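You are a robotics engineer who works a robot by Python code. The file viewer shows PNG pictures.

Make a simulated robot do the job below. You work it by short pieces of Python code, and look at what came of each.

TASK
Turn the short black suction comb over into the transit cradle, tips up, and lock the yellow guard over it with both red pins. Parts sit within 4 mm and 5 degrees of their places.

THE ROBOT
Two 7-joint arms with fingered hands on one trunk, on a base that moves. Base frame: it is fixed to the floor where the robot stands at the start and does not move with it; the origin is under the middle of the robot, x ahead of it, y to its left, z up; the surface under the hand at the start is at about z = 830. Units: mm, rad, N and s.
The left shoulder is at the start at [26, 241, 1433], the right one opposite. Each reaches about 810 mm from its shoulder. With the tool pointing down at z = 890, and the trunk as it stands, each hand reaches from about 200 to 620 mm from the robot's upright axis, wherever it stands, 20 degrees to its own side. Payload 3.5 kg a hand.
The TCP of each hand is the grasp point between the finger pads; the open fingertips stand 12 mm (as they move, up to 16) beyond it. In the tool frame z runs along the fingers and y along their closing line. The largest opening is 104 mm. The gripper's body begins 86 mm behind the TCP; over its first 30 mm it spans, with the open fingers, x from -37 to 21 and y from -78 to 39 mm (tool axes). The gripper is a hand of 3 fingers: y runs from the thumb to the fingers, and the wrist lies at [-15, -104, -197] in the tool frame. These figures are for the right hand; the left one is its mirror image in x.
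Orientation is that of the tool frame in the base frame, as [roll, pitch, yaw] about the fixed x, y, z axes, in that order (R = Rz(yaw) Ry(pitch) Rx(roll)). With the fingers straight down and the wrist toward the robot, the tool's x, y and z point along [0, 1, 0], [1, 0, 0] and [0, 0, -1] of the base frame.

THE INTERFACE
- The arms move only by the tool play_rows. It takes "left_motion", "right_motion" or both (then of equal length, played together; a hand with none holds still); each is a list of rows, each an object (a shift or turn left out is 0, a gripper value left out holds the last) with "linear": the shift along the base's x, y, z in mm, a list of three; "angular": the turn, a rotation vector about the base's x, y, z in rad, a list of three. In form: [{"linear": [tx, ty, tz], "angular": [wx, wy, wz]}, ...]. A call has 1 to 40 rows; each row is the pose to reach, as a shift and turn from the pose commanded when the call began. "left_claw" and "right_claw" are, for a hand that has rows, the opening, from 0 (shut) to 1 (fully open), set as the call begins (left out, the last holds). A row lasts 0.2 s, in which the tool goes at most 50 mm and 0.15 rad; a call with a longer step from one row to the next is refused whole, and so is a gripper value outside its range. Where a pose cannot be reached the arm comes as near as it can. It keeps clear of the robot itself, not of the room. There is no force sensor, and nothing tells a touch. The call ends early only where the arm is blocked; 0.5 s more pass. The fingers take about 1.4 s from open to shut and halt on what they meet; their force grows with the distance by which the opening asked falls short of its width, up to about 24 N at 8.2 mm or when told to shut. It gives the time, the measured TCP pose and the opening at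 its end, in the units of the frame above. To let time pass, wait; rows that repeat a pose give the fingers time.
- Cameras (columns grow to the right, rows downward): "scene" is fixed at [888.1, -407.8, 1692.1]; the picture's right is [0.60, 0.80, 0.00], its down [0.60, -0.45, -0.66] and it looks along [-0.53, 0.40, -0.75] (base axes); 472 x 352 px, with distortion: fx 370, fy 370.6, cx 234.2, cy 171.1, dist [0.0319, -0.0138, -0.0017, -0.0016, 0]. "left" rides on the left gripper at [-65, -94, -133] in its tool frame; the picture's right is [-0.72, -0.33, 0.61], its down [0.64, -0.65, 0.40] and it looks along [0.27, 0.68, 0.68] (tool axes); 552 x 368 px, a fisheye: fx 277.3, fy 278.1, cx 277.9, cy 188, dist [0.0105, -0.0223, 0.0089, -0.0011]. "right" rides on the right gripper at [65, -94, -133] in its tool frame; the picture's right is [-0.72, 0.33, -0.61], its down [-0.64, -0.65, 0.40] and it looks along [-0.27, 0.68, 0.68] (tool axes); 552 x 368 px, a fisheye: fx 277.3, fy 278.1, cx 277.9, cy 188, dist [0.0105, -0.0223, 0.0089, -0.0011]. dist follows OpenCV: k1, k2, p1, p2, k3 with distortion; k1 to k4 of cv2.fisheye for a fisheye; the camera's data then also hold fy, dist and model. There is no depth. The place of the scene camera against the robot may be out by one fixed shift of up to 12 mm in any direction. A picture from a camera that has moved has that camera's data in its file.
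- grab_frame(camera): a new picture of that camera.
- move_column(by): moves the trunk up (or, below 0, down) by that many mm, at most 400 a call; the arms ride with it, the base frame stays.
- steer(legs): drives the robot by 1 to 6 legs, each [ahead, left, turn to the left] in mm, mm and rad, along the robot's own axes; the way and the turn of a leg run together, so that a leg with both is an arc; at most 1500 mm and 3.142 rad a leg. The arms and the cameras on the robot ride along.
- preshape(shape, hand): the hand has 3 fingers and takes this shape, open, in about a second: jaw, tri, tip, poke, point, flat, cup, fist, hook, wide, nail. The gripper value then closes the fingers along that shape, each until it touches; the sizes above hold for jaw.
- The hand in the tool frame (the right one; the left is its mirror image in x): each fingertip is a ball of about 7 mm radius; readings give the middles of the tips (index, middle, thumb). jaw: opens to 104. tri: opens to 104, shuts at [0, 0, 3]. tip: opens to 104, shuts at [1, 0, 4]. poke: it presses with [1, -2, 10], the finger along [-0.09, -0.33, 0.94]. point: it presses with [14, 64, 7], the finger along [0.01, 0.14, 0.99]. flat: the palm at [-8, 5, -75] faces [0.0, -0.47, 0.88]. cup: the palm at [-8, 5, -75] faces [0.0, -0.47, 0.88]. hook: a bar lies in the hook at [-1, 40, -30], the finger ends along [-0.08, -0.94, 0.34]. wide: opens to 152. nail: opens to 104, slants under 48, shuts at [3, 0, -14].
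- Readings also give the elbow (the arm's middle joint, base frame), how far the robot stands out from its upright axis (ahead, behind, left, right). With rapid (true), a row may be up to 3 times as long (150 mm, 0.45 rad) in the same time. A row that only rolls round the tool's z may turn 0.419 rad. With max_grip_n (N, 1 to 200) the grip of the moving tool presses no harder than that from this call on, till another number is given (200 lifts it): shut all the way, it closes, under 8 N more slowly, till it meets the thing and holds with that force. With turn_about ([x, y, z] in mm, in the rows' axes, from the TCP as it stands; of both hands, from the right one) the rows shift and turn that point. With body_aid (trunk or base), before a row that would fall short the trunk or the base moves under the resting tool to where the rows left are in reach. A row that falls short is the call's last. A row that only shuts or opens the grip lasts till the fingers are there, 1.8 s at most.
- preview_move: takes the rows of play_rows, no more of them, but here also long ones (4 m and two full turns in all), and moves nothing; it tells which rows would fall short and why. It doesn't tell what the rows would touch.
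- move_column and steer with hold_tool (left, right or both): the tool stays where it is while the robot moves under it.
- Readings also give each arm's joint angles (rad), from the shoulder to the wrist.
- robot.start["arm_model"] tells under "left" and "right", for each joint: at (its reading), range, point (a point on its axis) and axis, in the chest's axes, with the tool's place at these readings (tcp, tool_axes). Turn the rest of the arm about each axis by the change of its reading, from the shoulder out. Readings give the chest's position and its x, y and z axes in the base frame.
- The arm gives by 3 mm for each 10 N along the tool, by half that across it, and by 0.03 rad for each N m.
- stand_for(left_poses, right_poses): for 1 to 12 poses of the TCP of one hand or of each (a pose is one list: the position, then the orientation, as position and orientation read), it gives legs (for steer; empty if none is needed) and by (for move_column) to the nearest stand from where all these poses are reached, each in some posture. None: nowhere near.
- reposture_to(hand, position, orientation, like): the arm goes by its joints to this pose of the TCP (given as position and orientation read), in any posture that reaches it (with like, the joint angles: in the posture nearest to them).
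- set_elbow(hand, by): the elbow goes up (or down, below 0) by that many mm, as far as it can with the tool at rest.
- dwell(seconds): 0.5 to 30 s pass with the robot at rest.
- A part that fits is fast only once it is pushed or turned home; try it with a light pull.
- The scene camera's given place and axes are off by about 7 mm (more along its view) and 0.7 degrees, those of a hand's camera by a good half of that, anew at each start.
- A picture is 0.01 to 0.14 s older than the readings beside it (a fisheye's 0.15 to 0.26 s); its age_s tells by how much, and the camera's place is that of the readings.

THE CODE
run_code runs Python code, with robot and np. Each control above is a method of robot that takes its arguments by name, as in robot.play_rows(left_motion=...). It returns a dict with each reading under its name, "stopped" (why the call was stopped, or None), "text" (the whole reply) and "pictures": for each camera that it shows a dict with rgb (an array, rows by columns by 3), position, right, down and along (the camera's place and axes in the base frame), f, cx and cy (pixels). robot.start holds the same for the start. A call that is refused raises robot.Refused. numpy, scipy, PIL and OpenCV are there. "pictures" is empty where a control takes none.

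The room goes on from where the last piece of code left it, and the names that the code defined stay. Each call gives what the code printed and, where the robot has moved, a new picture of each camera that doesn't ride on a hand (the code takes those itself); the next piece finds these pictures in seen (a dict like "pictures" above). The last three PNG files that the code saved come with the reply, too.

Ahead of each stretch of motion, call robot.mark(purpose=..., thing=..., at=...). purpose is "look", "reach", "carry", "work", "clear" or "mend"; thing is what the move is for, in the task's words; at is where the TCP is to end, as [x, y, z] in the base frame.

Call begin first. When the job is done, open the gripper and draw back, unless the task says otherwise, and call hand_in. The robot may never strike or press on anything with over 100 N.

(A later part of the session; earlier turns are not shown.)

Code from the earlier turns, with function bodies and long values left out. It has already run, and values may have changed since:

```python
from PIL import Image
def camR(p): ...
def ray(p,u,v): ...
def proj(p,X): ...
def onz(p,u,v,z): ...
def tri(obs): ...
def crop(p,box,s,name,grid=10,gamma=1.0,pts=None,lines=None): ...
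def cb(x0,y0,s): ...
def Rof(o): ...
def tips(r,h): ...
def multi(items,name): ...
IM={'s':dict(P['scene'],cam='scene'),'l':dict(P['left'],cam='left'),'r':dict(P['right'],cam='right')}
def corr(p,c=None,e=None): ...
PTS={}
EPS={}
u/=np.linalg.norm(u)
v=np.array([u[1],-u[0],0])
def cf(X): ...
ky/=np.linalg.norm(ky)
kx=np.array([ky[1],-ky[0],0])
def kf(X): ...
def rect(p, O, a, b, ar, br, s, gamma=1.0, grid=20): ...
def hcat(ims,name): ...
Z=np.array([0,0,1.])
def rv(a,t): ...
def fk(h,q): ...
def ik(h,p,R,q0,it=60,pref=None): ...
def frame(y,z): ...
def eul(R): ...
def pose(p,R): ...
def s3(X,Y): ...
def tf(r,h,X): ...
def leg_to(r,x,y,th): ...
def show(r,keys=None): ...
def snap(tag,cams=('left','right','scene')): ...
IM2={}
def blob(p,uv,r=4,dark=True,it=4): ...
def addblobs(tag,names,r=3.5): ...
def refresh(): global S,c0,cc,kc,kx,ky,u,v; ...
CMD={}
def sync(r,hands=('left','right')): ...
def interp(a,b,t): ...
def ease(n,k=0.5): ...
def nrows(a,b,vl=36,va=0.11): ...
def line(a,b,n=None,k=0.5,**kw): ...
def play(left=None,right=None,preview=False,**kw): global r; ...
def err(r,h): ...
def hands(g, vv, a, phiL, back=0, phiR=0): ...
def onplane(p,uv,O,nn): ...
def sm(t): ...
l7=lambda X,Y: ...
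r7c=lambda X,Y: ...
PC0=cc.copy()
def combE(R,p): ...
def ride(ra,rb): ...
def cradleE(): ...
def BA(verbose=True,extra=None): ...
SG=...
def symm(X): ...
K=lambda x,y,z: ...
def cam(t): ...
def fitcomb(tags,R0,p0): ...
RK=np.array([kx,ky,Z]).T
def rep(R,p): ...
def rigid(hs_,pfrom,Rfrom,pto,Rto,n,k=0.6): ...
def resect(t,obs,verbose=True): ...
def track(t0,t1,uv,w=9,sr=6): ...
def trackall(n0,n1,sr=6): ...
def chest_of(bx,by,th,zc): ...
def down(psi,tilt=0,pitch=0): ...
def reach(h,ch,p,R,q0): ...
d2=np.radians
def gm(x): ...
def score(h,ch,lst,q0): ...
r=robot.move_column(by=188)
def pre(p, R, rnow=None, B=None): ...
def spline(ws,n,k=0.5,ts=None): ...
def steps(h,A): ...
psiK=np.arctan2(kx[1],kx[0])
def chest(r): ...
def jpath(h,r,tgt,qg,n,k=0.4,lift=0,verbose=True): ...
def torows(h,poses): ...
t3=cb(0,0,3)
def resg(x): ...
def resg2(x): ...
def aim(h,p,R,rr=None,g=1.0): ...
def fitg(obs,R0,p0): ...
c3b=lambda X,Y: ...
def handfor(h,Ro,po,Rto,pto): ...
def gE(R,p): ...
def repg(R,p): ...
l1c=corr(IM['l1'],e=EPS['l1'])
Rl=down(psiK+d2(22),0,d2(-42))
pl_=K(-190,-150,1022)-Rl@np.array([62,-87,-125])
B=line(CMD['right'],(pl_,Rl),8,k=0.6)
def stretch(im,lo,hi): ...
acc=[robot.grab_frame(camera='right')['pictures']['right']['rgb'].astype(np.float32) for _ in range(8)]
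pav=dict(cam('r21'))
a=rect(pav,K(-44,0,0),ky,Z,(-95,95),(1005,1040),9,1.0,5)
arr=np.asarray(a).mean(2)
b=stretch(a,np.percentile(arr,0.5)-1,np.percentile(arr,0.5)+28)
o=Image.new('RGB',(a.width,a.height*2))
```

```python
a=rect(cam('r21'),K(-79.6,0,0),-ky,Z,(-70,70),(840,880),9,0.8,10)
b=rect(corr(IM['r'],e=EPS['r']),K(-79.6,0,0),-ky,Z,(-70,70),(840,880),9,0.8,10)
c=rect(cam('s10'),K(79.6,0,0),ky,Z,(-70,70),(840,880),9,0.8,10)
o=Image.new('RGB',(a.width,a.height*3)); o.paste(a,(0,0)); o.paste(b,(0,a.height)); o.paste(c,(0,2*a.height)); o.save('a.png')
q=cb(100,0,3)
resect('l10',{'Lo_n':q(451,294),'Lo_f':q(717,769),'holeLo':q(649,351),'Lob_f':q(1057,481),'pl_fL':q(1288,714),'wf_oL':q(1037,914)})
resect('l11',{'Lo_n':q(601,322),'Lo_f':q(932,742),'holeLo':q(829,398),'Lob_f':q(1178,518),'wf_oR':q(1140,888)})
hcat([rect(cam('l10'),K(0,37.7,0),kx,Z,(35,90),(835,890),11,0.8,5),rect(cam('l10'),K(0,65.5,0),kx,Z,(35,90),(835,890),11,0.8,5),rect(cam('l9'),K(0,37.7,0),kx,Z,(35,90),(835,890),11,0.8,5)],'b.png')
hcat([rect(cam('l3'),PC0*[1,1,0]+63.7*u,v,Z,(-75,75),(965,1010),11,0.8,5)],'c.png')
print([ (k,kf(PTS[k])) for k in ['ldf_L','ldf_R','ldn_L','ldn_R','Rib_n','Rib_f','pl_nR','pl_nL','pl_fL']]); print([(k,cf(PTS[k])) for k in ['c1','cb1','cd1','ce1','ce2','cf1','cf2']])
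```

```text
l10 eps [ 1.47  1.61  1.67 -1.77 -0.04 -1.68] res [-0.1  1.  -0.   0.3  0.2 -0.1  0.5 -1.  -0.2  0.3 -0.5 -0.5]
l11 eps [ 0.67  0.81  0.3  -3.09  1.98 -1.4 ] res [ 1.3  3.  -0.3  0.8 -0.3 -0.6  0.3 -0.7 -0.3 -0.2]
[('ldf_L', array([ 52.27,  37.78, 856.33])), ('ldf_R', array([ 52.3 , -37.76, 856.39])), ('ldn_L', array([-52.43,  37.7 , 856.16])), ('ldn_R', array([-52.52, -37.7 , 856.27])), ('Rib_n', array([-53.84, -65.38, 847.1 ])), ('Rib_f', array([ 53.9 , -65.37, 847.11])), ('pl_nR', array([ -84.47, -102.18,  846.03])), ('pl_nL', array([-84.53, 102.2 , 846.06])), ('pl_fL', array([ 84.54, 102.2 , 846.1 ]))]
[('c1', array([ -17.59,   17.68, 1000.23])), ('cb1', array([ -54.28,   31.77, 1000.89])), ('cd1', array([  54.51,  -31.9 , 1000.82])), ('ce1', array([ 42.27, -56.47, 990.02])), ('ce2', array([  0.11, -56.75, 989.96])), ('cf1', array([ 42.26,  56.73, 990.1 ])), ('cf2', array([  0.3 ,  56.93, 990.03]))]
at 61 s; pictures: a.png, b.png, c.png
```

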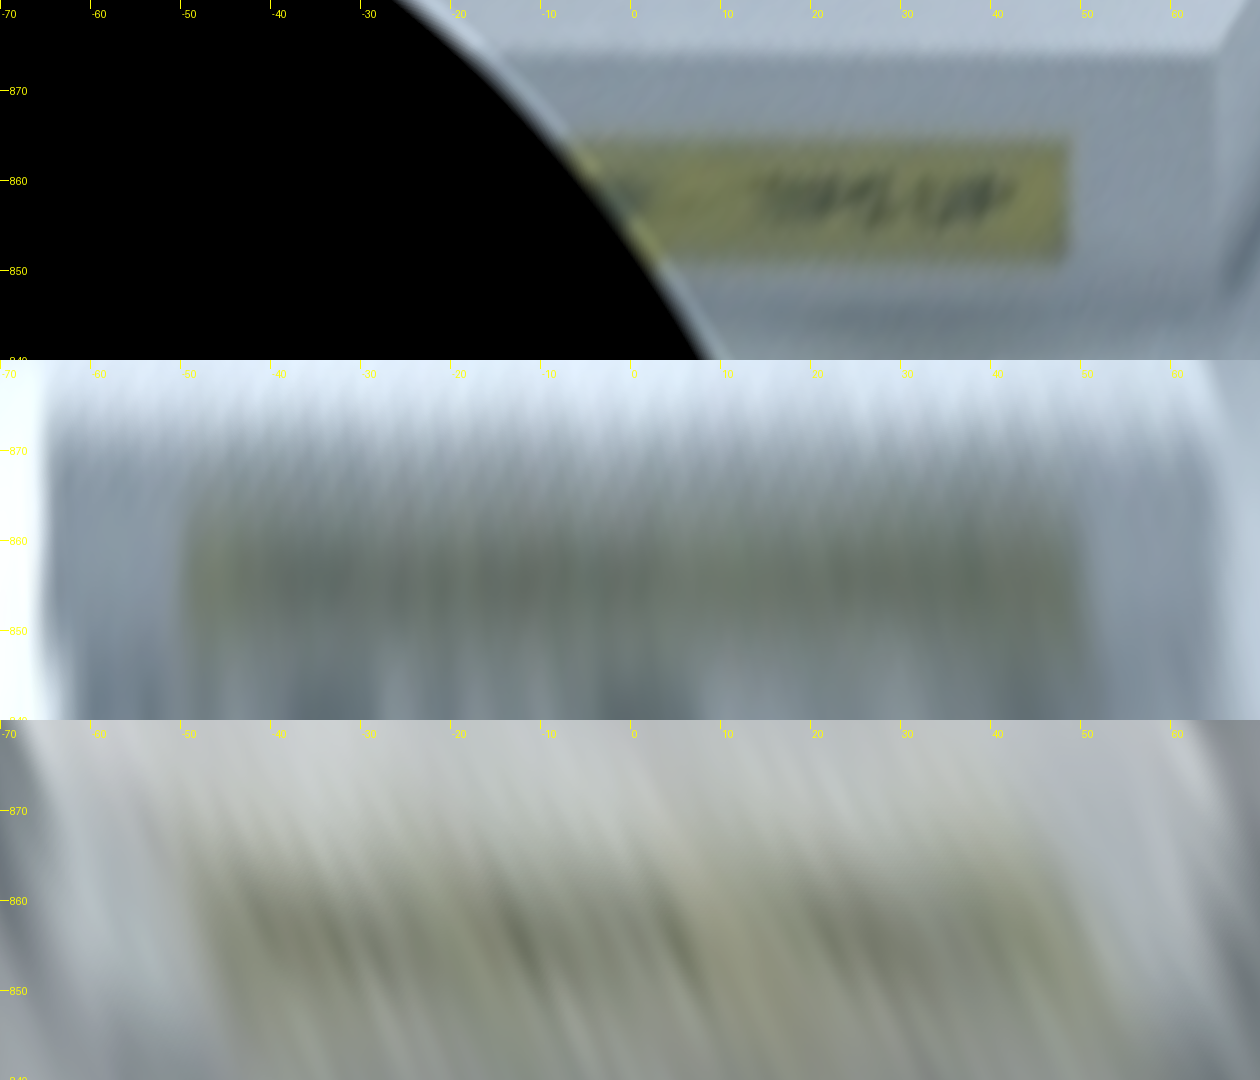

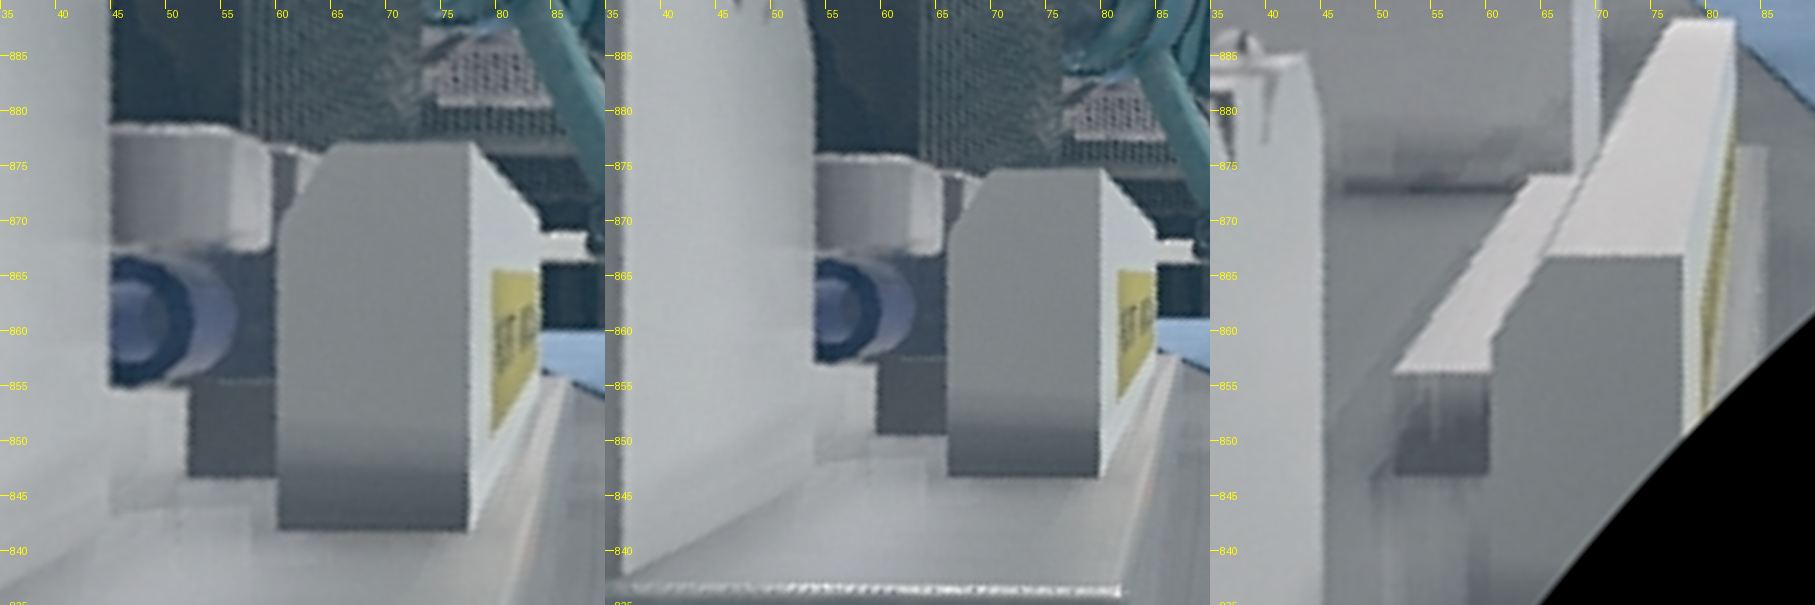

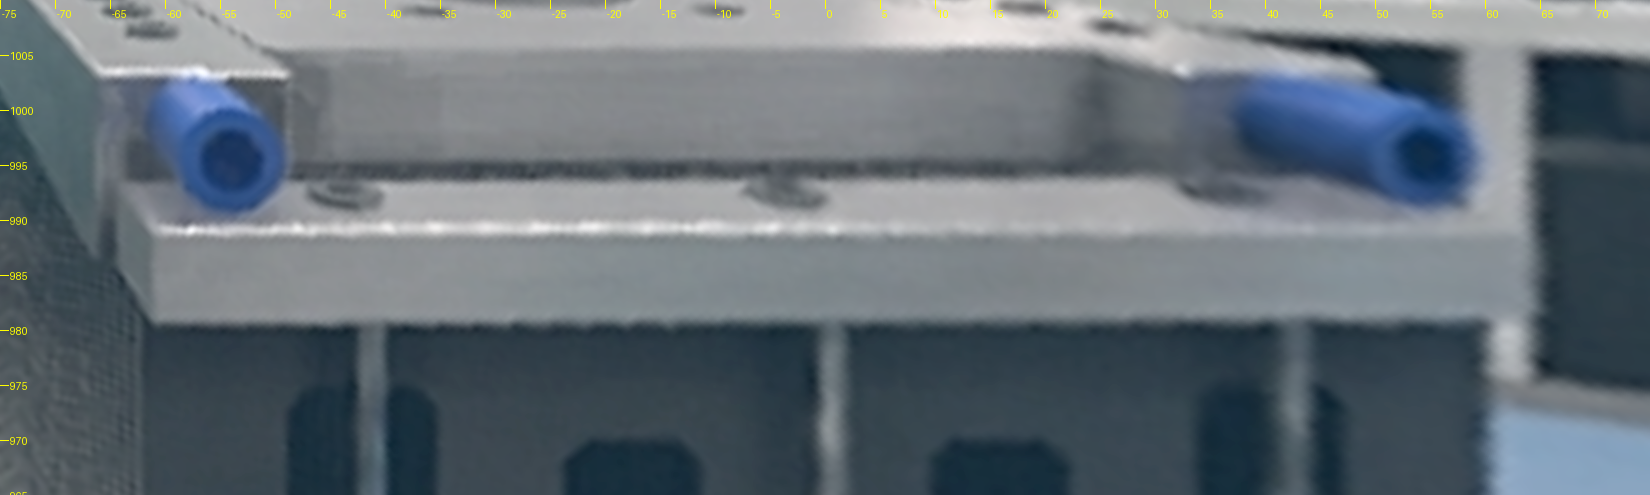

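```python
def hands2(g,th,phi,back=0,UGq=49,phiR=None):
    vv=np.array([np.cos(th),np.sin(th),0]);uu=np.array([-vv[1],vv[0],0]); phiR=phi if phiR is None else phiR
    zl=-uu*np.cos(phi)-Z*np.sin(phi); zr=uu*np.cos(phiR)-Z*np.sin(phiR)
    return ((g+UGq*uu-back*zl,frame(vv,zl)),(g-UGq*uu-back*zr,frame(-vv,zr)))
qL0=[0.1,0.4,-0.25,2.1,1.1,-0.75,0.8]; qR0=[1.2,0.6,-1.37,1.25,2.75,-1.58,2.9]
def trial(dist,zc,phi,heads,verbose=True):
    qL,qR=qL0,qR0
    for th,hd,z in heads:
        b=K(0,0,0)-dist*np.array([np.cos(d2(hd)),np.sin(d2(hd)),0]); ch=chest_of(b[0],b[1],d2(hd),zc)
        a,c=hands2(K(0,0,z),d2(th),d2(phi))
        qL,t1=reach('left',ch,*a,qL); qR,t2=reach('right',ch,*c,qR)
        w=ch[1].T@(c[0]+c[1]@np.array([-15,-104,-197])-ch[0])
        print(f' th{th} hd{hd} L {t1}\n              R {t2} wristR(chest) {w.round()}')
for phi in (15,30):
    print('phi',phi); trial(440,1200,phi,[(14.4,13,960),(-15,13,1000),(-45,-15,1000),(-75.6,-15,1000),(-75.6,-15,951)])
```

```text
phi 15
 th14.4 hd13 L OK  q=[ 0.09  0.39 -0.26  2.15  1.05 -0.73  0.8 ] margin 0.37(J4) elbow [ 86.71 167.45 914.25]
              R BAD q=[ 1.37  0.57 -1.57  1.21  2.73 -1.53  3.  ] margin 0.00(J7) elbow [ 484.08 -485.51 1106.47] wristR(chest) [ 519. -233. -103.]
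 th-15 hd13 L OK  q=[ 0.59  0.47 -0.41  1.71  1.73 -1.08  0.38] margin 0.80(J4) elbow [207.46 215.15 961.75]
              R BAD q=[ 1.49  0.96 -1.74  1.94  2.86 -0.7   3.  ] margin 0.00(J5) elbow [ 443.14 -590.41 1149.  ] wristR(chest) [ 386. -257.  -81.]
 th-45 hd-15 L OK  q=[ 0.62  0.46 -0.41  1.67  1.75 -1.12  0.35] margin 0.84(J4) elbow [392.82 315.94 963.93]
              R BAD q=[ 1.49  0.97 -1.75  1.98  2.86 -0.64  3.  ] margin 0.00(J5) elbow [ 212.62 -501.91 1149.22] wristR(chest) [ 377. -256.  -82.]
 th-75.6 hd-15 L OK  q=[ 1.13  0.21 -0.72  0.82  2.05 -1.64 -0.14] margin 0.37(J6) elbow [ 480.12  211.8  1049.81]
              R BAD q=[ 1.25  1.   -1.66  2.44  2.86  0.32  3.  ] margin 0.00(J5) elbow [ 191.48 -501.08 1111.15] wristR(chest) [ 252. -206. -100.]
 th-75.6 hd-15 L OK  q=[ 1.13  0.14 -0.75  0.6   2.03 -1.67 -0.32] margin 0.34(J6) elbow [ 476.42  191.75 1047.98]
              R OK  q=[ 0.98  0.97 -1.54  2.33  2.85  0.23  2.94] margin 0.01(J5) elbow [ 172.92 -490.17 1068.39] wristR(chest) [ 259. -206. -149.]
phi 30
 th14.4 hd13 L OK  q=[ 0.2   0.41 -0.31  2.26  0.75 -1.    0.99] margin 0.26(J4) elbow [115.77 178.61 919.18]
              R BAD q=[ 1.65  0.53 -1.9   1.3   2.81 -1.4   3.  ] margin 0.00(J7) elbow [ 499.93 -474.52 1170.61] wristR(chest) [ 512. -210.  -57.]
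 th-15 hd13 L OK  q=[ 0.68  0.52 -0.47  1.83  1.51 -1.13  0.5 ] margin 0.69(J4) elbow [221.3  231.24 980.57]
              R BAD q=[ 1.92  0.83 -2.13  1.95  2.86 -0.66  3.  ] margin 0.00(J5) elbow [ 465.88 -560.44 1228.3 ] wristR(chest) [ 390. -236.  -34.]
 th-45 hd-15 L OK  q=[ 0.71  0.52 -0.49  1.79  1.55 -1.15  0.46] margin 0.73(J4) elbow [412.41 326.19 984.15]
              R BAD q=[ 1.93  0.84 -2.14  1.99  2.86 -0.61  3.  ] margin 0.00(J5) elbow [ 247.82 -485.95 1229.79] wristR(chest) [ 382. -236.  -35.]
 th-75.6 hd-15 L OK  q=[ 1.16  0.31 -0.81  1.06  1.97 -1.51 -0.13] margin 0.49(J6) elbow [ 486.24  238.02 1059.12]
              R BAD q=[ 1.79  0.89 -2.03  2.49  2.86  0.42  3.  ] margin 0.00(J5) elbow [ 238.17 -493.52 1200.67] wristR(chest) [ 266. -195.  -52.]
 th-75.6 hd-15 L OK  q=[ 1.11  0.27 -0.83  0.95  1.95 -1.5  -0.26] margin 0.51(J6) elbow [ 478.47  229.54 1045.05]
              R BAD q=[ 1.55  0.89 -1.97  2.38  2.86  0.36  3.  ] margin 0.00(J5) elbow [ 234.4  -491.86 1152.73] wristR(chest) [ 273. -195. -100.]
at 61 s; pictures: none, as the robot has not moved
```

```python
def trial(dist,zc,phi,heads,qR=None,phiR=None):
    qL=qL0
    for th,hd,z in heads:
        b=K(0,0,0)-dist*np.array([np.cos(d2(hd)),np.sin(d2(hd)),0]); ch=chest_of(b[0],b[1],d2(hd),zc)
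        a,c=hands2(K(0,0,z),d2(th),d2(phi),phiR=None if phiR is None else d2(phiR))
        qL,t1=reach('left',ch,*a,qL); qR,t2=reach('right',ch,*c,qR)
        w=ch[1].T@(c[0]+c[1]@np.array([-15,-104,-197])-ch[0])
        print(f' th{th} hd{hd} L {t1}\n              R {t2} wristR(chest) {w.round()}')
H1=[(14.4,13,960),(0,13,1000),(-15,13,1000),(-45,-15,1000),(-60,-15,1000),(-75.6,-15,1000),(-75.6,-15,951)]
for phi,pr_,q_ in ((20,15,[0.9,0.4,-0.6,1.2,-0.6,1.7,-0.1]),(20,30,[0.9,0.4,-0.6,1.2,-0.6,1.7,-0.1]),(20,30,[1.3,0.6,-1.4,1.3,2.6,-1.5,-2.8])):
    print('phi',phi,pr_); trial(440,1220,phi,H1,q_,pr_)
```

```text
phi 20 15
 th14.4 hd13 L OK  q=[ 0.1   0.39 -0.28  2.13  0.97 -0.76  0.8 ] margin 0.39(J4) elbow [ 87.38 168.17 934.93]
              R OK  q=[ 1.31  0.53 -1.55  1.13 -0.45  1.56 -0.14] margin 0.45(J6) elbow [ 478.37 -476.62 1113.67] wristR(chest) [ 524. -233. -127.]
 th0 hd13 L OK  q=[ 0.37  0.5  -0.35  1.99  1.35 -0.9   0.65] margin 0.52(J4) elbow [150.14 212.59 962.6 ]
              R OK  q=[ 1.23  0.77 -1.39  1.58 -0.5   1.18  0.08] margin 0.82(J6) elbow [ 451.39 -548.02 1115.77] wristR(chest) [ 458. -253.  -96.]
 th-15 hd13 L OK  q=[ 0.59  0.47 -0.43  1.7   1.66 -1.09  0.35] margin 0.82(J4) elbow [205.77 214.35 982.93]
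              R OK  q=[ 1.09  0.92 -1.31  1.89 -0.6   0.8   0.21] margin 0.62(J4) elbow [ 419.39 -589.46 1107.31] wristR(chest) [ 392. -257. -105.]
 th-45 hd-15 L OK  q=[ 0.61  0.46 -0.43  1.65  1.69 -1.13  0.32] margin 0.86(J2) elbow [391.   316.43 985.36]
              R OK  q=[ 1.08  0.94 -1.31  1.93 -0.61  0.74  0.23] margin 0.58(J4) elbow [ 191.47 -490.   1107.49] wristR(chest) [ 383. -256. -106.]
 th-60 hd-15 L OK  q=[ 0.84  0.36 -0.54  1.3   1.85 -1.37  0.08] margin 0.63(J6) elbow [ 435.9   272.65 1015.33]
              R OK  q=[ 1.03  1.02 -1.37  2.18 -0.85  0.3   0.47] margin 0.33(J4) elbow [ 167.72 -498.8  1109.19] wristR(chest) [ 318. -240. -114.]
 th-75.6 hd-15 L OK  q=[ 1.13  0.21 -0.76  0.8   2.02 -1.61 -0.22] margin 0.40(J6) elbow [ 477.55  212.3  1072.04]
              R OK  q=[ 1.13  0.98 -1.61  2.38 -0.23 -0.28 -0.16] margin 0.13(J4) elbow [ 182.07 -495.91 1113.53] wristR(chest) [ 257. -206. -122.]
 th-75.6 hd-15 L OK  q=[ 1.13  0.14 -0.78  0.57  1.99 -1.64 -0.4 ] margin 0.37(J6) elbow [ 473.63  189.76 1070.62]
              R OK  q=[ 0.87  0.95 -1.47  2.26 -0.28 -0.18 -0.28] margin 0.25(J4) elbow [ 161.54 -482.52 1071.7 ] wristR(chest) [ 264. -206. -171.]
phi 20 30
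 th14.4 hd13 L OK  q=[ 0.1   0.39 -0.28  2.13  0.97 -0.76  0.8 ] margin 0.39(J4) elbow [ 87.38 168.17 934.93]
              R OK  q=[ 1.4   0.53 -1.56  1.24 -0.6   1.5   0.13] margin 0.51(J6) elbow [ 486.2  -476.02 1137.15] wristR(chest) [ 518. -210.  -82.]
 th0 hd13 L OK  q=[ 0.37  0.5  -0.35  1.99  1.35 -0.9   0.65] margin 0.52(J4) elbow [150.14 212.59 962.6 ]
              R OK  q=[ 1.36  0.75 -1.42  1.63 -0.67  1.19  0.42] margin 0.82(J6) elbow [ 465.12 -537.92 1140.12] wristR(chest) [ 457. -230.  -49.]
 th-15 hd13 L OK  q=[ 0.59  0.47 -0.43  1.7   1.66 -1.09  0.35] margin 0.82(J4) elbow [205.77 214.35 982.93]
              R OK  q=[ 1.22  0.88 -1.32  1.92 -0.86  0.87  0.69] margin 0.60(J4) elbow [ 437.53 -576.17 1125.27] wristR(chest) [ 396. -236.  -57.]
 th-45 hd-15 L OK  q=[ 0.61  0.46 -0.43  1.65  1.69 -1.13  0.32] margin 0.86(J2) elbow [391.   316.43 985.36]
              R OK  q=[ 1.21  0.9  -1.31  1.95 -0.89  0.82  0.73] margin 0.56(J4) elbow [ 214.13 -486.67 1124.45] wristR(chest) [ 388. -236.  -59.]
 th-60 hd-15 L OK  q=[ 0.84  0.36 -0.54  1.3   1.85 -1.37  0.08] margin 0.63(J6) elbow [ 435.9   272.65 1015.33]
              R OK  q=[ 1.16  0.97 -1.33  2.2  -1.33  0.51  1.23] margin 0.32(J4) elbow [ 192.17 -495.47 1122.35] wristR(chest) [ 328. -224.  -66.]
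 th-75.6 hd-15 L OK  q=[ 1.13  0.21 -0.76  0.8   2.02 -1.61 -0.22] margin 0.40(J6) elbow [ 477.55  212.3  1072.04]
              R OK  q=[ 0.44  0.61 -0.61  2.39 -2.13  0.98  1.74] margin 0.12(J4) elbow [ 145.17 -408.04  981.07] wristR(chest) [ 271. -195.  -74.]
 th-75.6 hd-15 L OK  q=[ 1.13  0.14 -0.78  0.57  1.99 -1.64 -0.4 ] margin 0.37(J6) elbow [ 473.63  189.76 1070.62]
              R OK  q=[ 0.3   0.58 -0.6   2.3  -2.13  0.9   1.55] margin 0.21(J4) elbow [ 114.63 -392.38  964.8 ] wristR(chest) [ 278. -195. -122.]
phi 20 30
 th14.4 hd13 L OK  q=[ 0.1   0.39 -0.28  2.13  0.97 -0.76  0.8 ] margin 0.39(J4) elbow [ 87.38 168.17 934.93]
              R OK  q=[ 1.04  0.41 -0.87  1.24  2.05 -1.77 -2.77] margin 0.23(J6) elbow [ 454.72 -454.73 1056.99] wristR(chest) [ 518. -210.  -82.]
 th0 hd13 L OK  q=[ 0.37  0.5  -0.35  1.99  1.35 -0.9   0.65] margin 0.52(J4) elbow [150.14 212.59 962.6 ]
              R OK  q=[ 0.89  0.53 -0.69  1.63  2.   -1.56 -2.43] margin 0.45(J6) elbow [ 428.54 -497.67 1036.84] wristR(chest) [ 457. -230.  -49.]
 th-15 hd13 L OK  q=[ 0.59  0.47 -0.43  1.7   1.66 -1.09  0.35] margin 0.82(J4) elbow [205.77 214.35 982.93]
              R OK  q=[ 0.7   0.6  -0.59  1.92  1.83 -1.31 -2.19] margin 0.60(J4) elbow [ 392.93 -527.9  1014.26] wristR(chest) [ 396. -236.  -57.]
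 th-45 hd-15 L OK  q=[ 0.61  0.46 -0.43  1.65  1.69 -1.13  0.32] margin 0.86(J2) elbow [391.   316.43 985.36]
              R OK  q=[ 0.68  0.61 -0.58  1.95  1.81 -1.28 -2.16] margin 0.56(J4) elbow [ 196.44 -422.26 1012.31] wristR(chest) [ 388. -236.  -59.]
 th-60 hd-15 L OK  q=[ 0.84  0.36 -0.54  1.3   1.85 -1.37  0.08] margin 0.63(J6) elbow [ 435.9   272.65 1015.33]
              R OK  q=[ 0.57  0.68 -0.6   2.2   1.53 -1.03 -1.84] margin 0.32(J4) elbow [ 163.54 -430.47 1005.71] wristR(chest) [ 328. -224.  -66.]
 th-75.6 hd-15 L OK  q=[ 1.13  0.21 -0.76  0.8   2.02 -1.61 -0.22] margin 0.40(J6) elbow [ 477.55  212.3  1072.04]
              R OK  q=[ 0.48  0.65 -0.65  2.4   1.01 -0.94 -1.38] margin 0.12(J4) elbow [ 147.96 -416.81  988.76] wristR(chest) [ 271. -195.  -74.]
 th-75.6 hd-15 L OK  q=[ 1.13  0.14 -0.78  0.57  1.99 -1.64 -0.4 ] margin 0.37(J6) elbow [ 473.63  189.76 1070.62]
              R OK  q=[ 0.38  0.66 -0.7   2.31  1.   -0.81 -1.52] margin 0.21(J4) elbow [ 123.7  -413.91  981.46] wristR(chest) [ 278. -195. -122.]
at 61 s; pictures: none, as the robot has not moved
```

```python
qR3=[1.04,0.41,-0.87,1.24,2.05,-1.77,-2.77]
H2=[(14.4,13,950),(14.4,13,1000),(-20,13,1000),(-45,-12,1000),(-60,-12,1000),(-75.6,-12,1000),(-75.6,-12,941)]
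for zc in (1230,):
    print(zc); trial(434,zc,27,H2,qR3,30)
H3=[(14.4,0,950),(14.4,0,1000),(-20,0,1000),(-45,0,1000),(-60,0,1000),(-75.6,0,1000),(-75.6,0,941)]
print('single'); trial(425,1190,33,H3,qR3,33)
PG=np.array([660,305,0.]); psiP=d2(22)
p0=CMD['left'][0]
A=line(CMD['left'],(np.array([p0[0],p0[1],1272]),CMD['left'][1]),9,k=0.5)
ws=[A[-1],(K(5,165,1272),down(d2(16))),(np.array([610,250,1215.]),down(d2(20))),(PG+1110*Z,down(psiP)),(PG+1066*Z,down(psiP))]
A2=spline(ws,22,0.7)
o=play(A+A2,preview=True); print(steps('left',A+A2))
```

```text
1230
 th14.4 hd13 L OK  q=[ 0.1   0.4  -0.31  2.14  0.83 -0.83  0.84] margin 0.37(J4) elbow [ 92.23 170.28 945.48]
              R OK  q=[ 1.    0.41 -0.87  1.23  2.02 -1.77 -2.8 ] margin 0.20(J7) elbow [ 452.87 -453.15 1058.03] wristR(chest) [ 515. -210. -105.]
 th14.4 hd13 L OK  q=[ 0.17  0.39 -0.28  2.26  0.8  -0.98  0.98] margin 0.25(J4) elbow [113.36 173.91 947.33]
              R OK  q=[ 1.06  0.44 -0.86  1.32  2.09 -1.77 -2.68] margin 0.24(J6) elbow [ 462.39 -460.21 1075.03] wristR(chest) [ 509. -210.  -55.]
 th-20 hd13 L OK  q=[ 0.66  0.47 -0.48  1.65  1.63 -1.17  0.29] margin 0.84(J6) elbow [ 227.75  217.07 1003.78]
              R OK  q=[ 0.63  0.64 -0.59  2.01  1.76 -1.21 -2.13] margin 0.51(J4) elbow [ 381.4  -539.6  1018.15] wristR(chest) [ 373. -235.  -73.]
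 th-45 hd-12 L OK  q=[ 0.66  0.47 -0.48  1.65  1.63 -1.17  0.29] margin 0.84(J6) elbow [ 384.79  308.16 1003.87]
              R OK  q=[ 0.63  0.64 -0.59  2.01  1.76 -1.21 -2.13] margin 0.51(J4) elbow [ 204.18 -442.48 1017.98] wristR(chest) [ 373. -235.  -73.]
 th-60 hd-12 L OK  q=[ 0.89  0.38 -0.63  1.31  1.83 -1.36  0.03] margin 0.65(J6) elbow [ 430.72  271.02 1037.58]
              R OK  q=[ 0.51  0.69 -0.61  2.24  1.43 -0.97 -1.78] margin 0.27(J4) elbow [ 174.24 -449.56 1011.96] wristR(chest) [ 314. -219.  -80.]
 th-75.6 hd-12 L OK  q=[ 1.15  0.22 -0.84  0.84  2.   -1.59 -0.28] margin 0.42(J6) elbow [ 469.62  210.51 1089.42]
              R OK  q=[ 0.41  0.62 -0.66  2.42  0.88 -0.94 -1.32] margin 0.09(J4) elbow [ 158.1  -426.92  988.51] wristR(chest) [ 258. -187.  -87.]
 th-75.6 hd-12 L OK  q=[ 1.14  0.14 -0.86  0.58  1.97 -1.6  -0.49] margin 0.41(J6) elbow [ 464.2   184.12 1083.51]
              R OK  q=[ 0.3   0.64 -0.72  2.3   0.87 -0.77 -1.48] margin 0.21(J4) elbow [ 129.85 -426.02  982.74] wristR(chest) [ 266. -187. -146.]
single
 th14.4 hd0 L OK  q=[ 0.07  0.35 -0.42  2.46  0.26 -1.1   1.29] margin 0.05(J4) elbow [164.24 241.99 898.81]
              R OK  q=[ 1.24  0.35 -1.07  1.11  2.15 -1.91 -2.86] margin 0.09(J6) elbow [ 424.83 -410.67 1065.67] wristR(chest) [ 537. -174.  -42.]
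 th14.4 hd0 L BAD q=[ 0.29  0.47 -0.5   2.51  0.29 -1.27  1.51] margin 0.00(J4) elbow [224.12 272.11 918.13]
              R OK  q=[ 1.32  0.37 -1.06  1.18  2.24 -1.92 -2.75] margin 0.09(J6) elbow [ 431.57 -417.81 1087.43] wristR(chest) [ 529. -174.    7.]
 th-20 hd0 L OK  q=[ 0.66  0.69 -0.56  2.08  1.34 -0.96  0.81] margin 0.43(J4) elbow [299.5  329.73 988.91]
              R OK  q=[ 0.88  0.62 -0.67  1.89  1.96 -1.41 -2.17] margin 0.59(J6) elbow [ 346.59 -493.29 1012.59] wristR(chest) [ 406. -229.  -11.]
 th-45 hd0 L OK  q=[ 0.94  0.51 -0.68  1.6   1.78 -1.25  0.24] margin 0.75(J6) elbow [ 367.99  281.64 1012.86]
              R OK  q=[ 0.73  0.77 -0.68  2.3   1.54 -0.99 -1.63] margin 0.21(J4) elbow [ 303.55 -528.17 1007.35] wristR(chest) [ 307. -219.  -26.]
 th-60 hd0 L OK  q=[ 1.13  0.38 -0.81  1.26  1.94 -1.46 -0.03] margin 0.55(J6) elbow [ 409.47  240.5  1043.97]
              R OK  q=[ 0.68  0.73 -0.75  2.49  1.02 -0.98 -1.14] margin 0.02(J4) elbow [ 297.39 -517.97  992.27] wristR(chest) [ 254. -193.  -33.]
 th-75.6 hd0 L OK  q=[ 1.35  0.17 -1.01  0.8   2.09 -1.68 -0.35] margin 0.33(J6) elbow [ 444.8   177.58 1091.87]
              R BAD q=[ 0.74  0.62 -0.97  2.51  0.47 -1.18 -0.65] margin 0.00(J4) elbow [ 316.91 -487.48  980.77] wristR(chest) [ 207. -152.  -40.]
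 th-75.6 hd0 L OK  q=[ 1.29  0.11 -1.04  0.63  2.05 -1.68 -0.52] margin 0.33(J6) elbow [ 440.17  158.28 1075.61]
              R OK  q=[ 0.58  0.67 -1.04  2.51  0.31 -0.97 -0.71] margin 0.00(J4) elbow [ 278.17 -499.88  965.01] wristR(chest) [ 216. -152.  -99.]
every row is in reach
left fingertips at the last pose, as now bent (base frame): [[671.0, 305.0, 1064.0], [665.0, 320.0, 1064.0], [646.0, 300.0, 1064.0]]
(np.float64(38.460083154492), np.float64(0.010831581923523067))
at 61 s; pictures: scene
```

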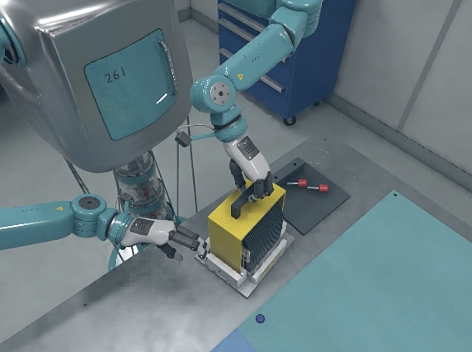

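```python
import inspect
print(len(A),len(A2)); print(A[-1][0],A2[-1][0]); show(r)
print({k:np.round(v[0],1) for k,v in CMD.items()})
```

```text
9 22
[ 512.73  -89.08 1272.  ] [ 660.  305. 1066.]
stopped: None
  clock 61.0
  left_position [512.2, -90.6, 1071.3]
  left_orientation [-3.128, -0.01, 1.819]
  left_grip_width 8.6
  left_joint angles [1.518, 0.255, -1.791, 1.885, 0.782, -1.478, 1.768]
  left_elbow [346.6, 162.8, 1330.7]
  right_position [520.6, -245.5, 987.6]
  right_orientation [2.408, -0.003, 2.207]
  right_grip_width 68.2
  right_joint angles [0.485, 0.969, -1.431, 2.035, -1.063, -0.798, 1.925]
  right_elbow [315.0, -627.9, 1190.2]
  robot x, y, heading [90.5, -194.5, 0.229]
  chest position [101.4, -191.2, 1364.4]
{'left': array([ 512.7,  -89.1, 1063.9]), 'right': array([ 520.8, -245.9,  987.3])}
at 61 s; pictures: none, as the robot has not moved
```

```python
snap('z0')
from PIL import Image
p=IM2['sz0']
Image.fromarray(p['rgb']).resize((1416,1056),Image.LANCZOS).save('s.png')
Image.fromarray(IM2['lz0']['rgb']).resize((1104,736),Image.LANCZOS).save('l.png')
Image.fromarray(IM2['rz0']['rgb']).resize((1104,736),Image.LANCZOS).save('r.png')
print(proj(cam('sz0'),np.array([660,305,834.])))
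for a in A+A2: print(a[0].round())
print({k:np.round(v,1) for k,v in PTS.items()})
```

```text
[[389.96 211.39]]
[ 513.  -89. 1079.]
[ 513.  -89. 1099.]
[ 513.  -89. 1125.]
[ 513.  -89. 1153.]
[ 513.  -89. 1183.]
[ 513.  -89. 1211.]
[ 513.  -89. 1237.]
[ 513.  -89. 1257.]
[ 513.  -89. 1272.]
[ 509.  -79. 1272.]
[ 503.  -65. 1272.]
[ 496.  -48. 1273.]
[ 488.  -27. 1273.]
[ 481.   -2. 1273.]
[ 475.   25. 1273.]
[ 474.   53. 1272.]
[ 478.   83. 1271.]
[ 490.  113. 1269.]
[ 509.  143. 1265.]
[ 532.  172. 1259.]
[ 557.  199. 1249.]
[ 583.  224. 1236.]
[ 606.  247. 1218.]
[ 626.  267. 1197.]
[ 641.  283. 1174.]
[ 651.  295. 1150.]
[ 657.  302. 1128.]
[ 660.  305. 1107.]
[ 661.  306. 1090.]
[ 660.  305. 1076.]
[ 660.  305. 1066.]
{'matA': array([382. ,  44.7, 836.6]), 'matB': array([570.2,  58.1, 837. ]), 'matC': array([556.7, 256.7, 836.8]), 'H1': array([397.2, 105.4, 874.7]), 'H2': array([391.8, 185.2, 874.7]), 'screw1': array([363.4,  88.2, 831.2]), 'screw2': array([ 382.4, -195. ,  831.3]), 'dot': array([ 671.2, -172.6,  834.2]), 'c1': array([ 441.6, -333.4, 1000.2]), 'c2': array([ 460.4, -379.6, 1000.3]), 'c3': array([ 474. , -347.1, 1000.5]), 'c4': array([ 427.9, -365.9, 1000.4]), 'cb1': array([ 413.3, -306.2, 1000.9]), 'cb2': array([ 408.3, -317.8, 1000.9]), 'cb3': array([ 403.4, -329.6, 1000.9]), 'cb4': array([ 398.5, -341.2, 1000.9]), 'cd1': array([ 488.8, -407. , 1000.8]), 'cd2': array([ 493.8, -395.2, 1000.9]), 'cd3': array([ 498.7, -383.4, 1000.8]), 'ce1': array([ 468. , -424.9,  990. ]), 'ce2': array([ 429.1, -408.8,  990. ]), 'Lo_n': array([434.3,  -7.4, 889.8]), 'Lo_f': array([538.7,  19.4, 889.9]), 'Ro_n': array([ 484.2, -202.4,  889.9]), 'Ro_f': array([ 588.7, -175.5,  889.8]), 'Ls_n': array([442.1, -26.3, 889.9]), 'Ls_f': array([540.8,  -1. , 889.8]), 'Rs_n':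 array([ 481.9, -182. ,  889.8]), 'Rs_f': array([ 580.8, -156.7,  889.8]), 'pl_nR': array([ 455. , -211.4,  846. ]), 'pl_nL': array([404.2, -13.5, 846.1]), 'pl_fL': array([568. ,  28.5, 846.1]), 'wn_oR': array([ 450.3, -174.5,  874.9]), 'wn_oL': array([418. , -48. , 874.9]), 'wf_oL': array([572.7,  -8.4, 874.9]), 'wf_oR': array([ 604.9, -134.9,  874.8]), 'ldn_L': array([451.3, -68. , 856.2]), 'ldn_R': array([ 469.9, -141.1,  856.3]), 'ldf_L': array([552.7, -41.9, 856.3]), 'ldf_R': array([ 571.5, -115.1,  856.4]), 'holeLi': array([495.4, -28.1, 868.9]), 'pin1tip': array([420.9, 132. , 849.3]), 'pin2tip': array([467.1, 169.9, 850.3]), 'pin1c': array([445.6, 168.3, 850.7]), 'pin2c': array([496.5, 203.5, 850.5]), 'screw3': array([ 401.5, -478.8,  831.3]), 'screw4': array([ 703.7, -728.1,  834.5]), 'blueC': array([ 688.3, -740.7,  836.6]), 'cf1': array([ 511.9, -320.6,  990.1]), 'cf2': array([ 473.3, -304.1,  990. ]), 'holeRi': array([ 527.6, -154.8,  868.9]), 'holeLo': array([486.4,   5.9, 868.9]), 'holeRo': array([ 536.4, -188.9,  868.9]), 'Rib_n': array([ 475.5, -168.2,  847.1]), 'Rib_f': array([ 579.9, -141.4,  847.1]), 'Lob_f': array([538.7,  19.4, 846.5]), 'Rob_f': array([ 588.7, -175.7,  846.5])}
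at 61 s; pictures: s.png, l.png, r.png
```

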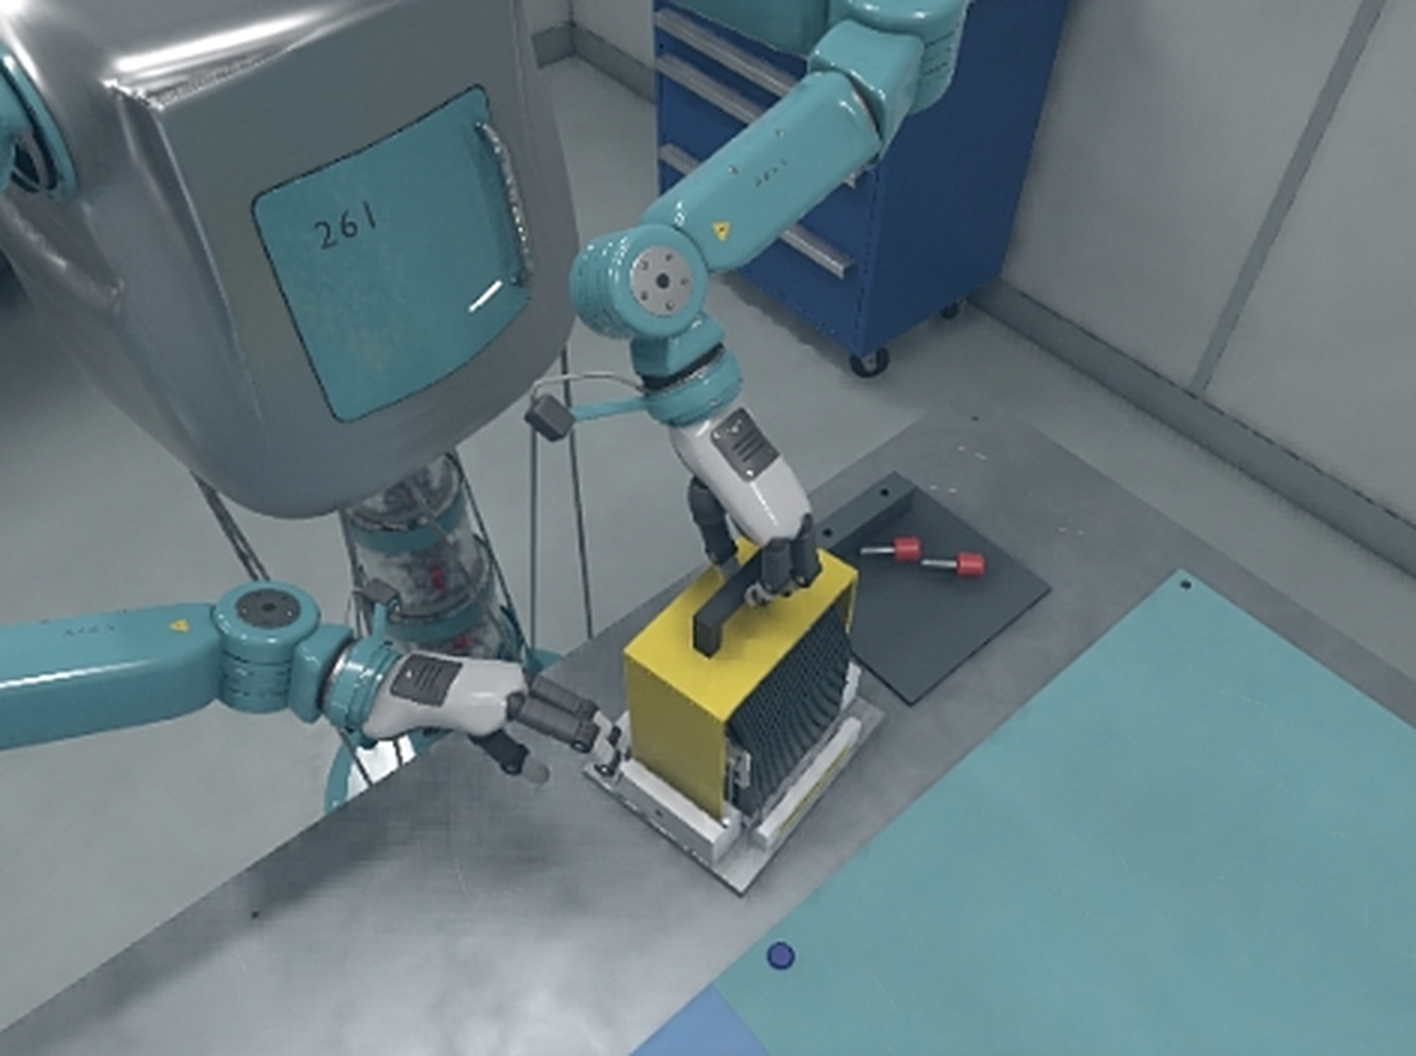

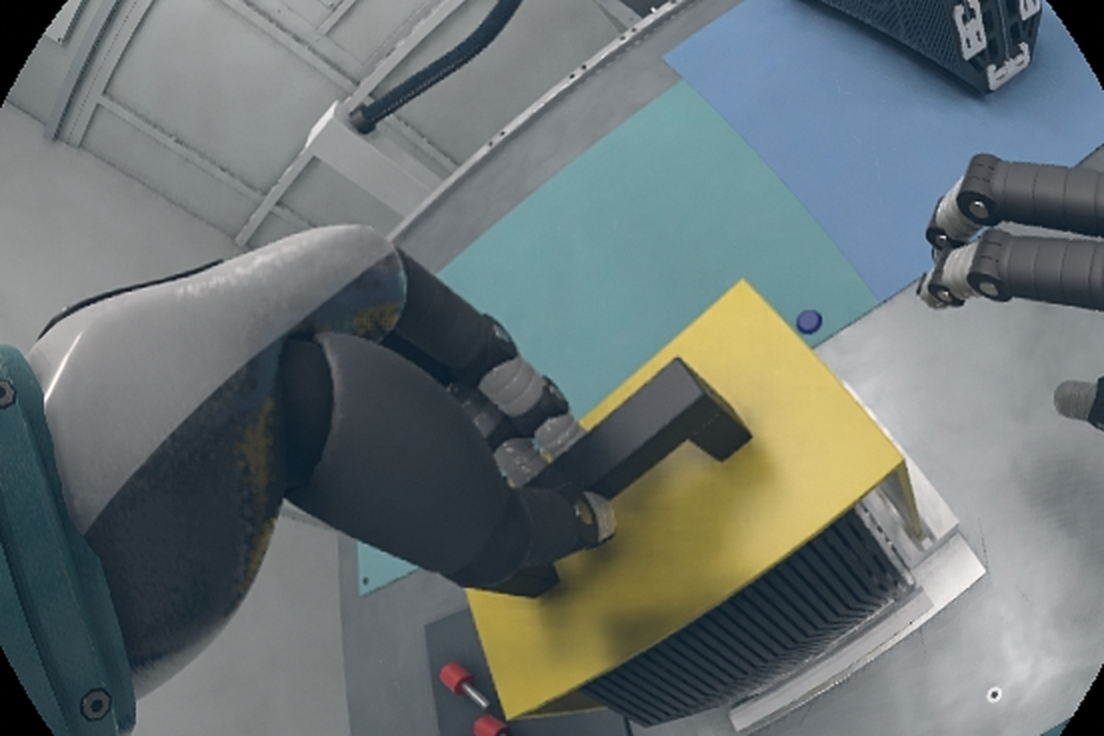

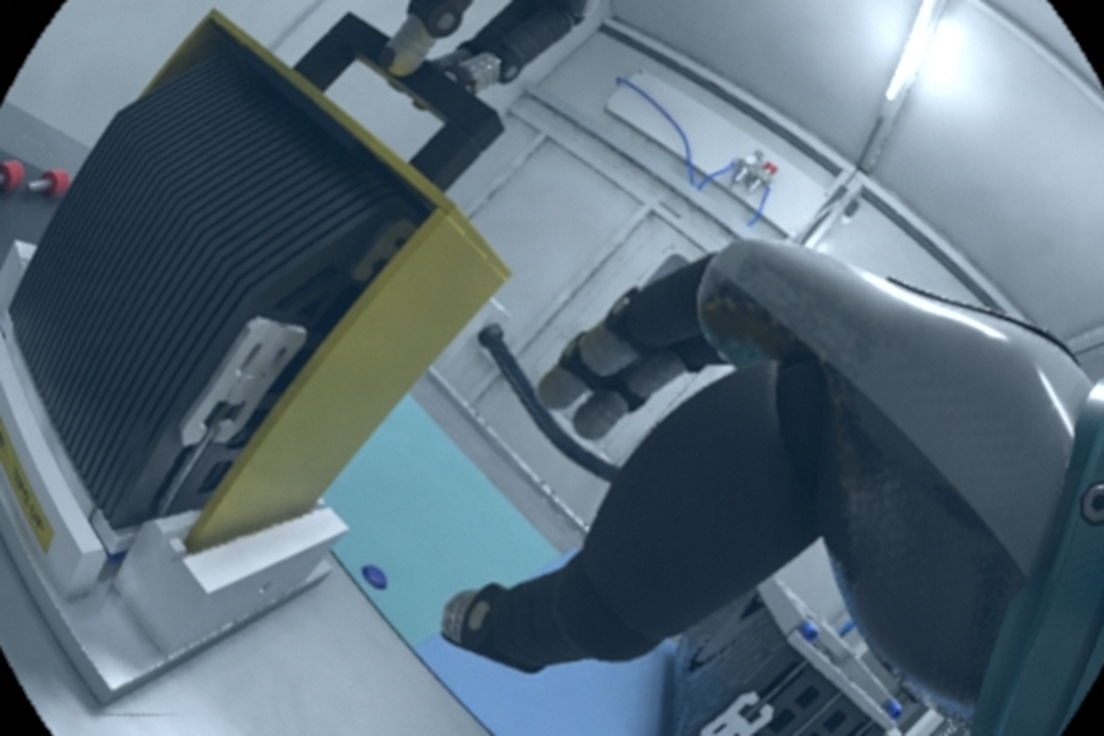

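```python
def foot(c,psi,z=834):
    Rr=rv(Z,psi); c=np.array([c[0],c[1],z])
    P=[c+Rr@np.array([x,y,0]) for x,y in [(-45,-82),(45,-82),(45,82),(-45,82)]]
    return [(P[i],P[(i+1)%4]) for i in range(4)]
crop(cam('sz0'),(250,130,472,300),6,'s.png',lines=foot((660,305),d2(22)))
print(onz(cam('sz0'),[1182/3,570/3],834),onz(cam('sz0'),[1416/3,735/3],834),onz(cam('sz0'),[630/3,1056/3],834))
print(A2[-1][1], CMD['left'][1])
```

```text
Traceback (most recent call last):
  File "code66", line 6, in <module>
    print(onz(cam('sz0'),[1182/3,570/3],834),onz(cam('sz0'),[1416/3,735/3],834),onz(cam('sz0'),[630/3,1056/3],834))
          ~~~^^^^^^^^^^^^^^^^^^^^^^^^^^^^^^^
TypeError: onz() missing 1 required positional argument: 'z'
at 61 s; pictures: s.png
```

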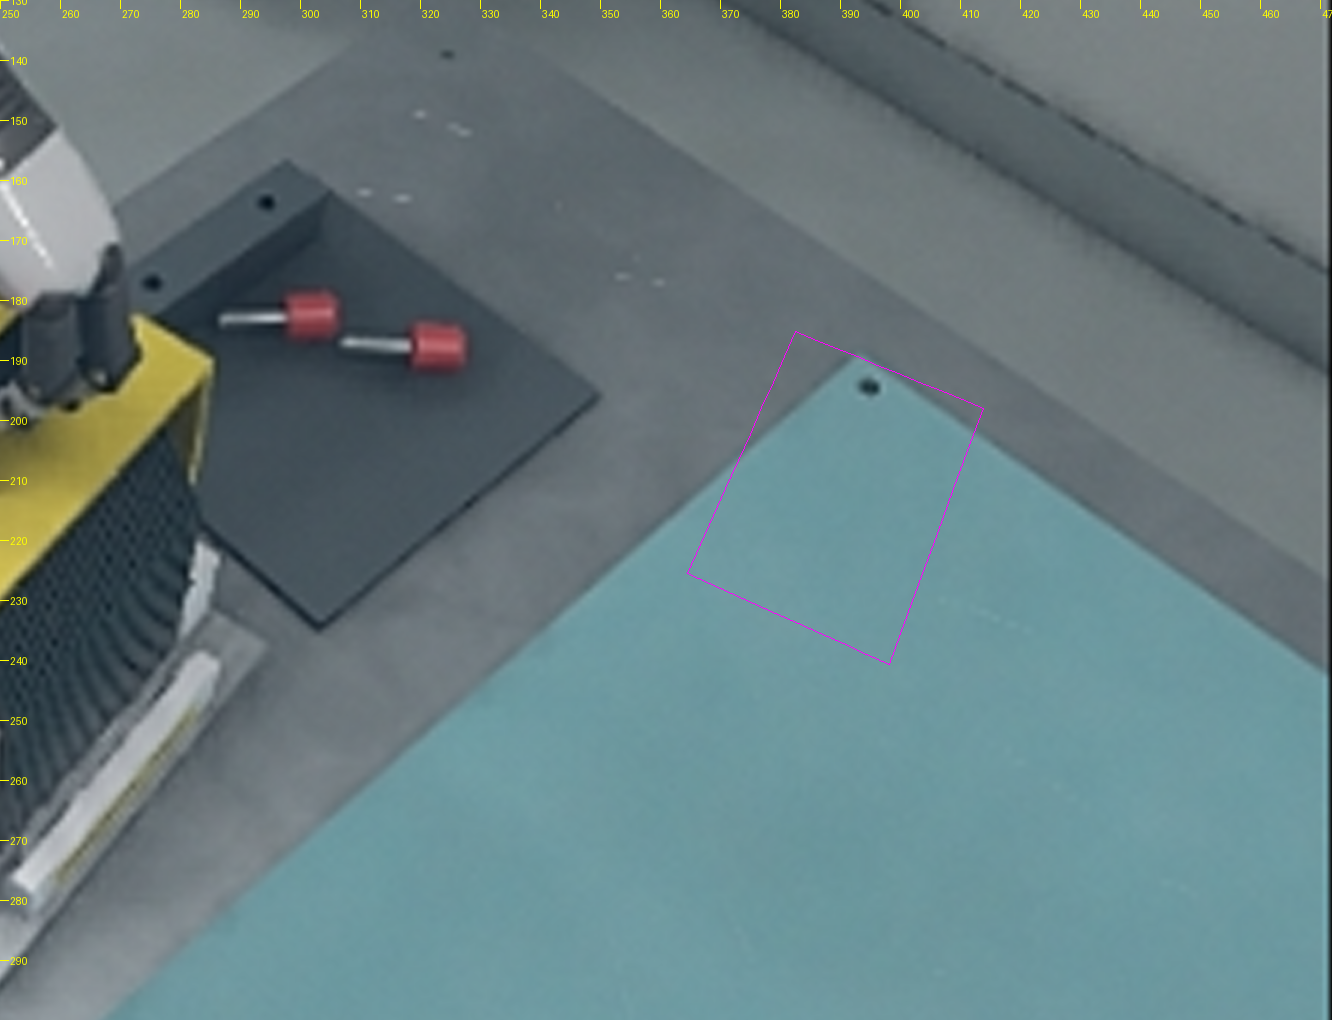

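```python
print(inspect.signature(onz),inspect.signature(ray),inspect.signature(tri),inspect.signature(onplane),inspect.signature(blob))
c=cam('sz0')
for uv in [(393.5,189),(472,243),(268,300),(395,194.3),(350,196),(303,235)]: print(uv,onz(c,*uv,833.5).round())
ch=chest(r)
for P,ps in [((660,305),22),((690,265),15),((695,260),10),((690,250),14),((680,260),5),((680,240),5),((700,240),14)]:
    q,t=reach('left',ch,np.array([*P,1052.]),down(d2(ps)),r['left_joint angles']); print(P,ps,t)
    q,t=reach('left',ch,np.array([*P,1120.]),down(d2(ps)),q); print('     up',t)
```

```text
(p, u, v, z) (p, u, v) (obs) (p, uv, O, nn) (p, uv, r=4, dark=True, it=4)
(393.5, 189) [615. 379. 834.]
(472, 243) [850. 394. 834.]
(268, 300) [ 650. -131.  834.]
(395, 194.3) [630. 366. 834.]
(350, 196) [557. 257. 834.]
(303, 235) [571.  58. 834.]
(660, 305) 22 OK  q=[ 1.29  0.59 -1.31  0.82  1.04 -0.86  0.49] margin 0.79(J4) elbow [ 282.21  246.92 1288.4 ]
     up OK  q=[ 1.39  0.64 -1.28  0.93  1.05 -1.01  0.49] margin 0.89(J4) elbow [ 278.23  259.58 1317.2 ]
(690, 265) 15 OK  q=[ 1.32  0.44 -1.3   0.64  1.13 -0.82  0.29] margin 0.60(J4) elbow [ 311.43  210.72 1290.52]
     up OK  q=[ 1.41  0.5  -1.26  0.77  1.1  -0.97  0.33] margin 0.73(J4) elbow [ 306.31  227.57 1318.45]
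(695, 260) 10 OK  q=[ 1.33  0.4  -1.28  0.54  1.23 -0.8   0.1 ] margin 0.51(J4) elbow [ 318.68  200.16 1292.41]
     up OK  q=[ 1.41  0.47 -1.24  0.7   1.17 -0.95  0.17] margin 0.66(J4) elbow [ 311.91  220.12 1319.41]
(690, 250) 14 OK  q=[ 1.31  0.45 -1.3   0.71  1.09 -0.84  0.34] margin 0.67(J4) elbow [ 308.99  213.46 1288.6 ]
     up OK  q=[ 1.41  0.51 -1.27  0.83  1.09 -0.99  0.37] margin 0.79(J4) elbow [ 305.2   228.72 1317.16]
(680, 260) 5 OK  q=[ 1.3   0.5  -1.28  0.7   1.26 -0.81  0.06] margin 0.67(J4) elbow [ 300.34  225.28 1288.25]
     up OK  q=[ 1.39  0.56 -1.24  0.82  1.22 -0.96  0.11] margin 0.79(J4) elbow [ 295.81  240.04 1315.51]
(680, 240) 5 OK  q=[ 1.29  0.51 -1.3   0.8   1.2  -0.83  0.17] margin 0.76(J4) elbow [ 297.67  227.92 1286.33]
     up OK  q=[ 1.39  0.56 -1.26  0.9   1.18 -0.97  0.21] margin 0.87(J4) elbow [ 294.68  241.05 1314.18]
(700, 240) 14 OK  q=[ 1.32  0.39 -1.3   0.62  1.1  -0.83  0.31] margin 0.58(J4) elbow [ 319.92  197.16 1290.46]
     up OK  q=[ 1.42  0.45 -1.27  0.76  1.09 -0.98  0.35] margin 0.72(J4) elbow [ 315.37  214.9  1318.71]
at 61 s; pictures: none, as the robot has not moved
```

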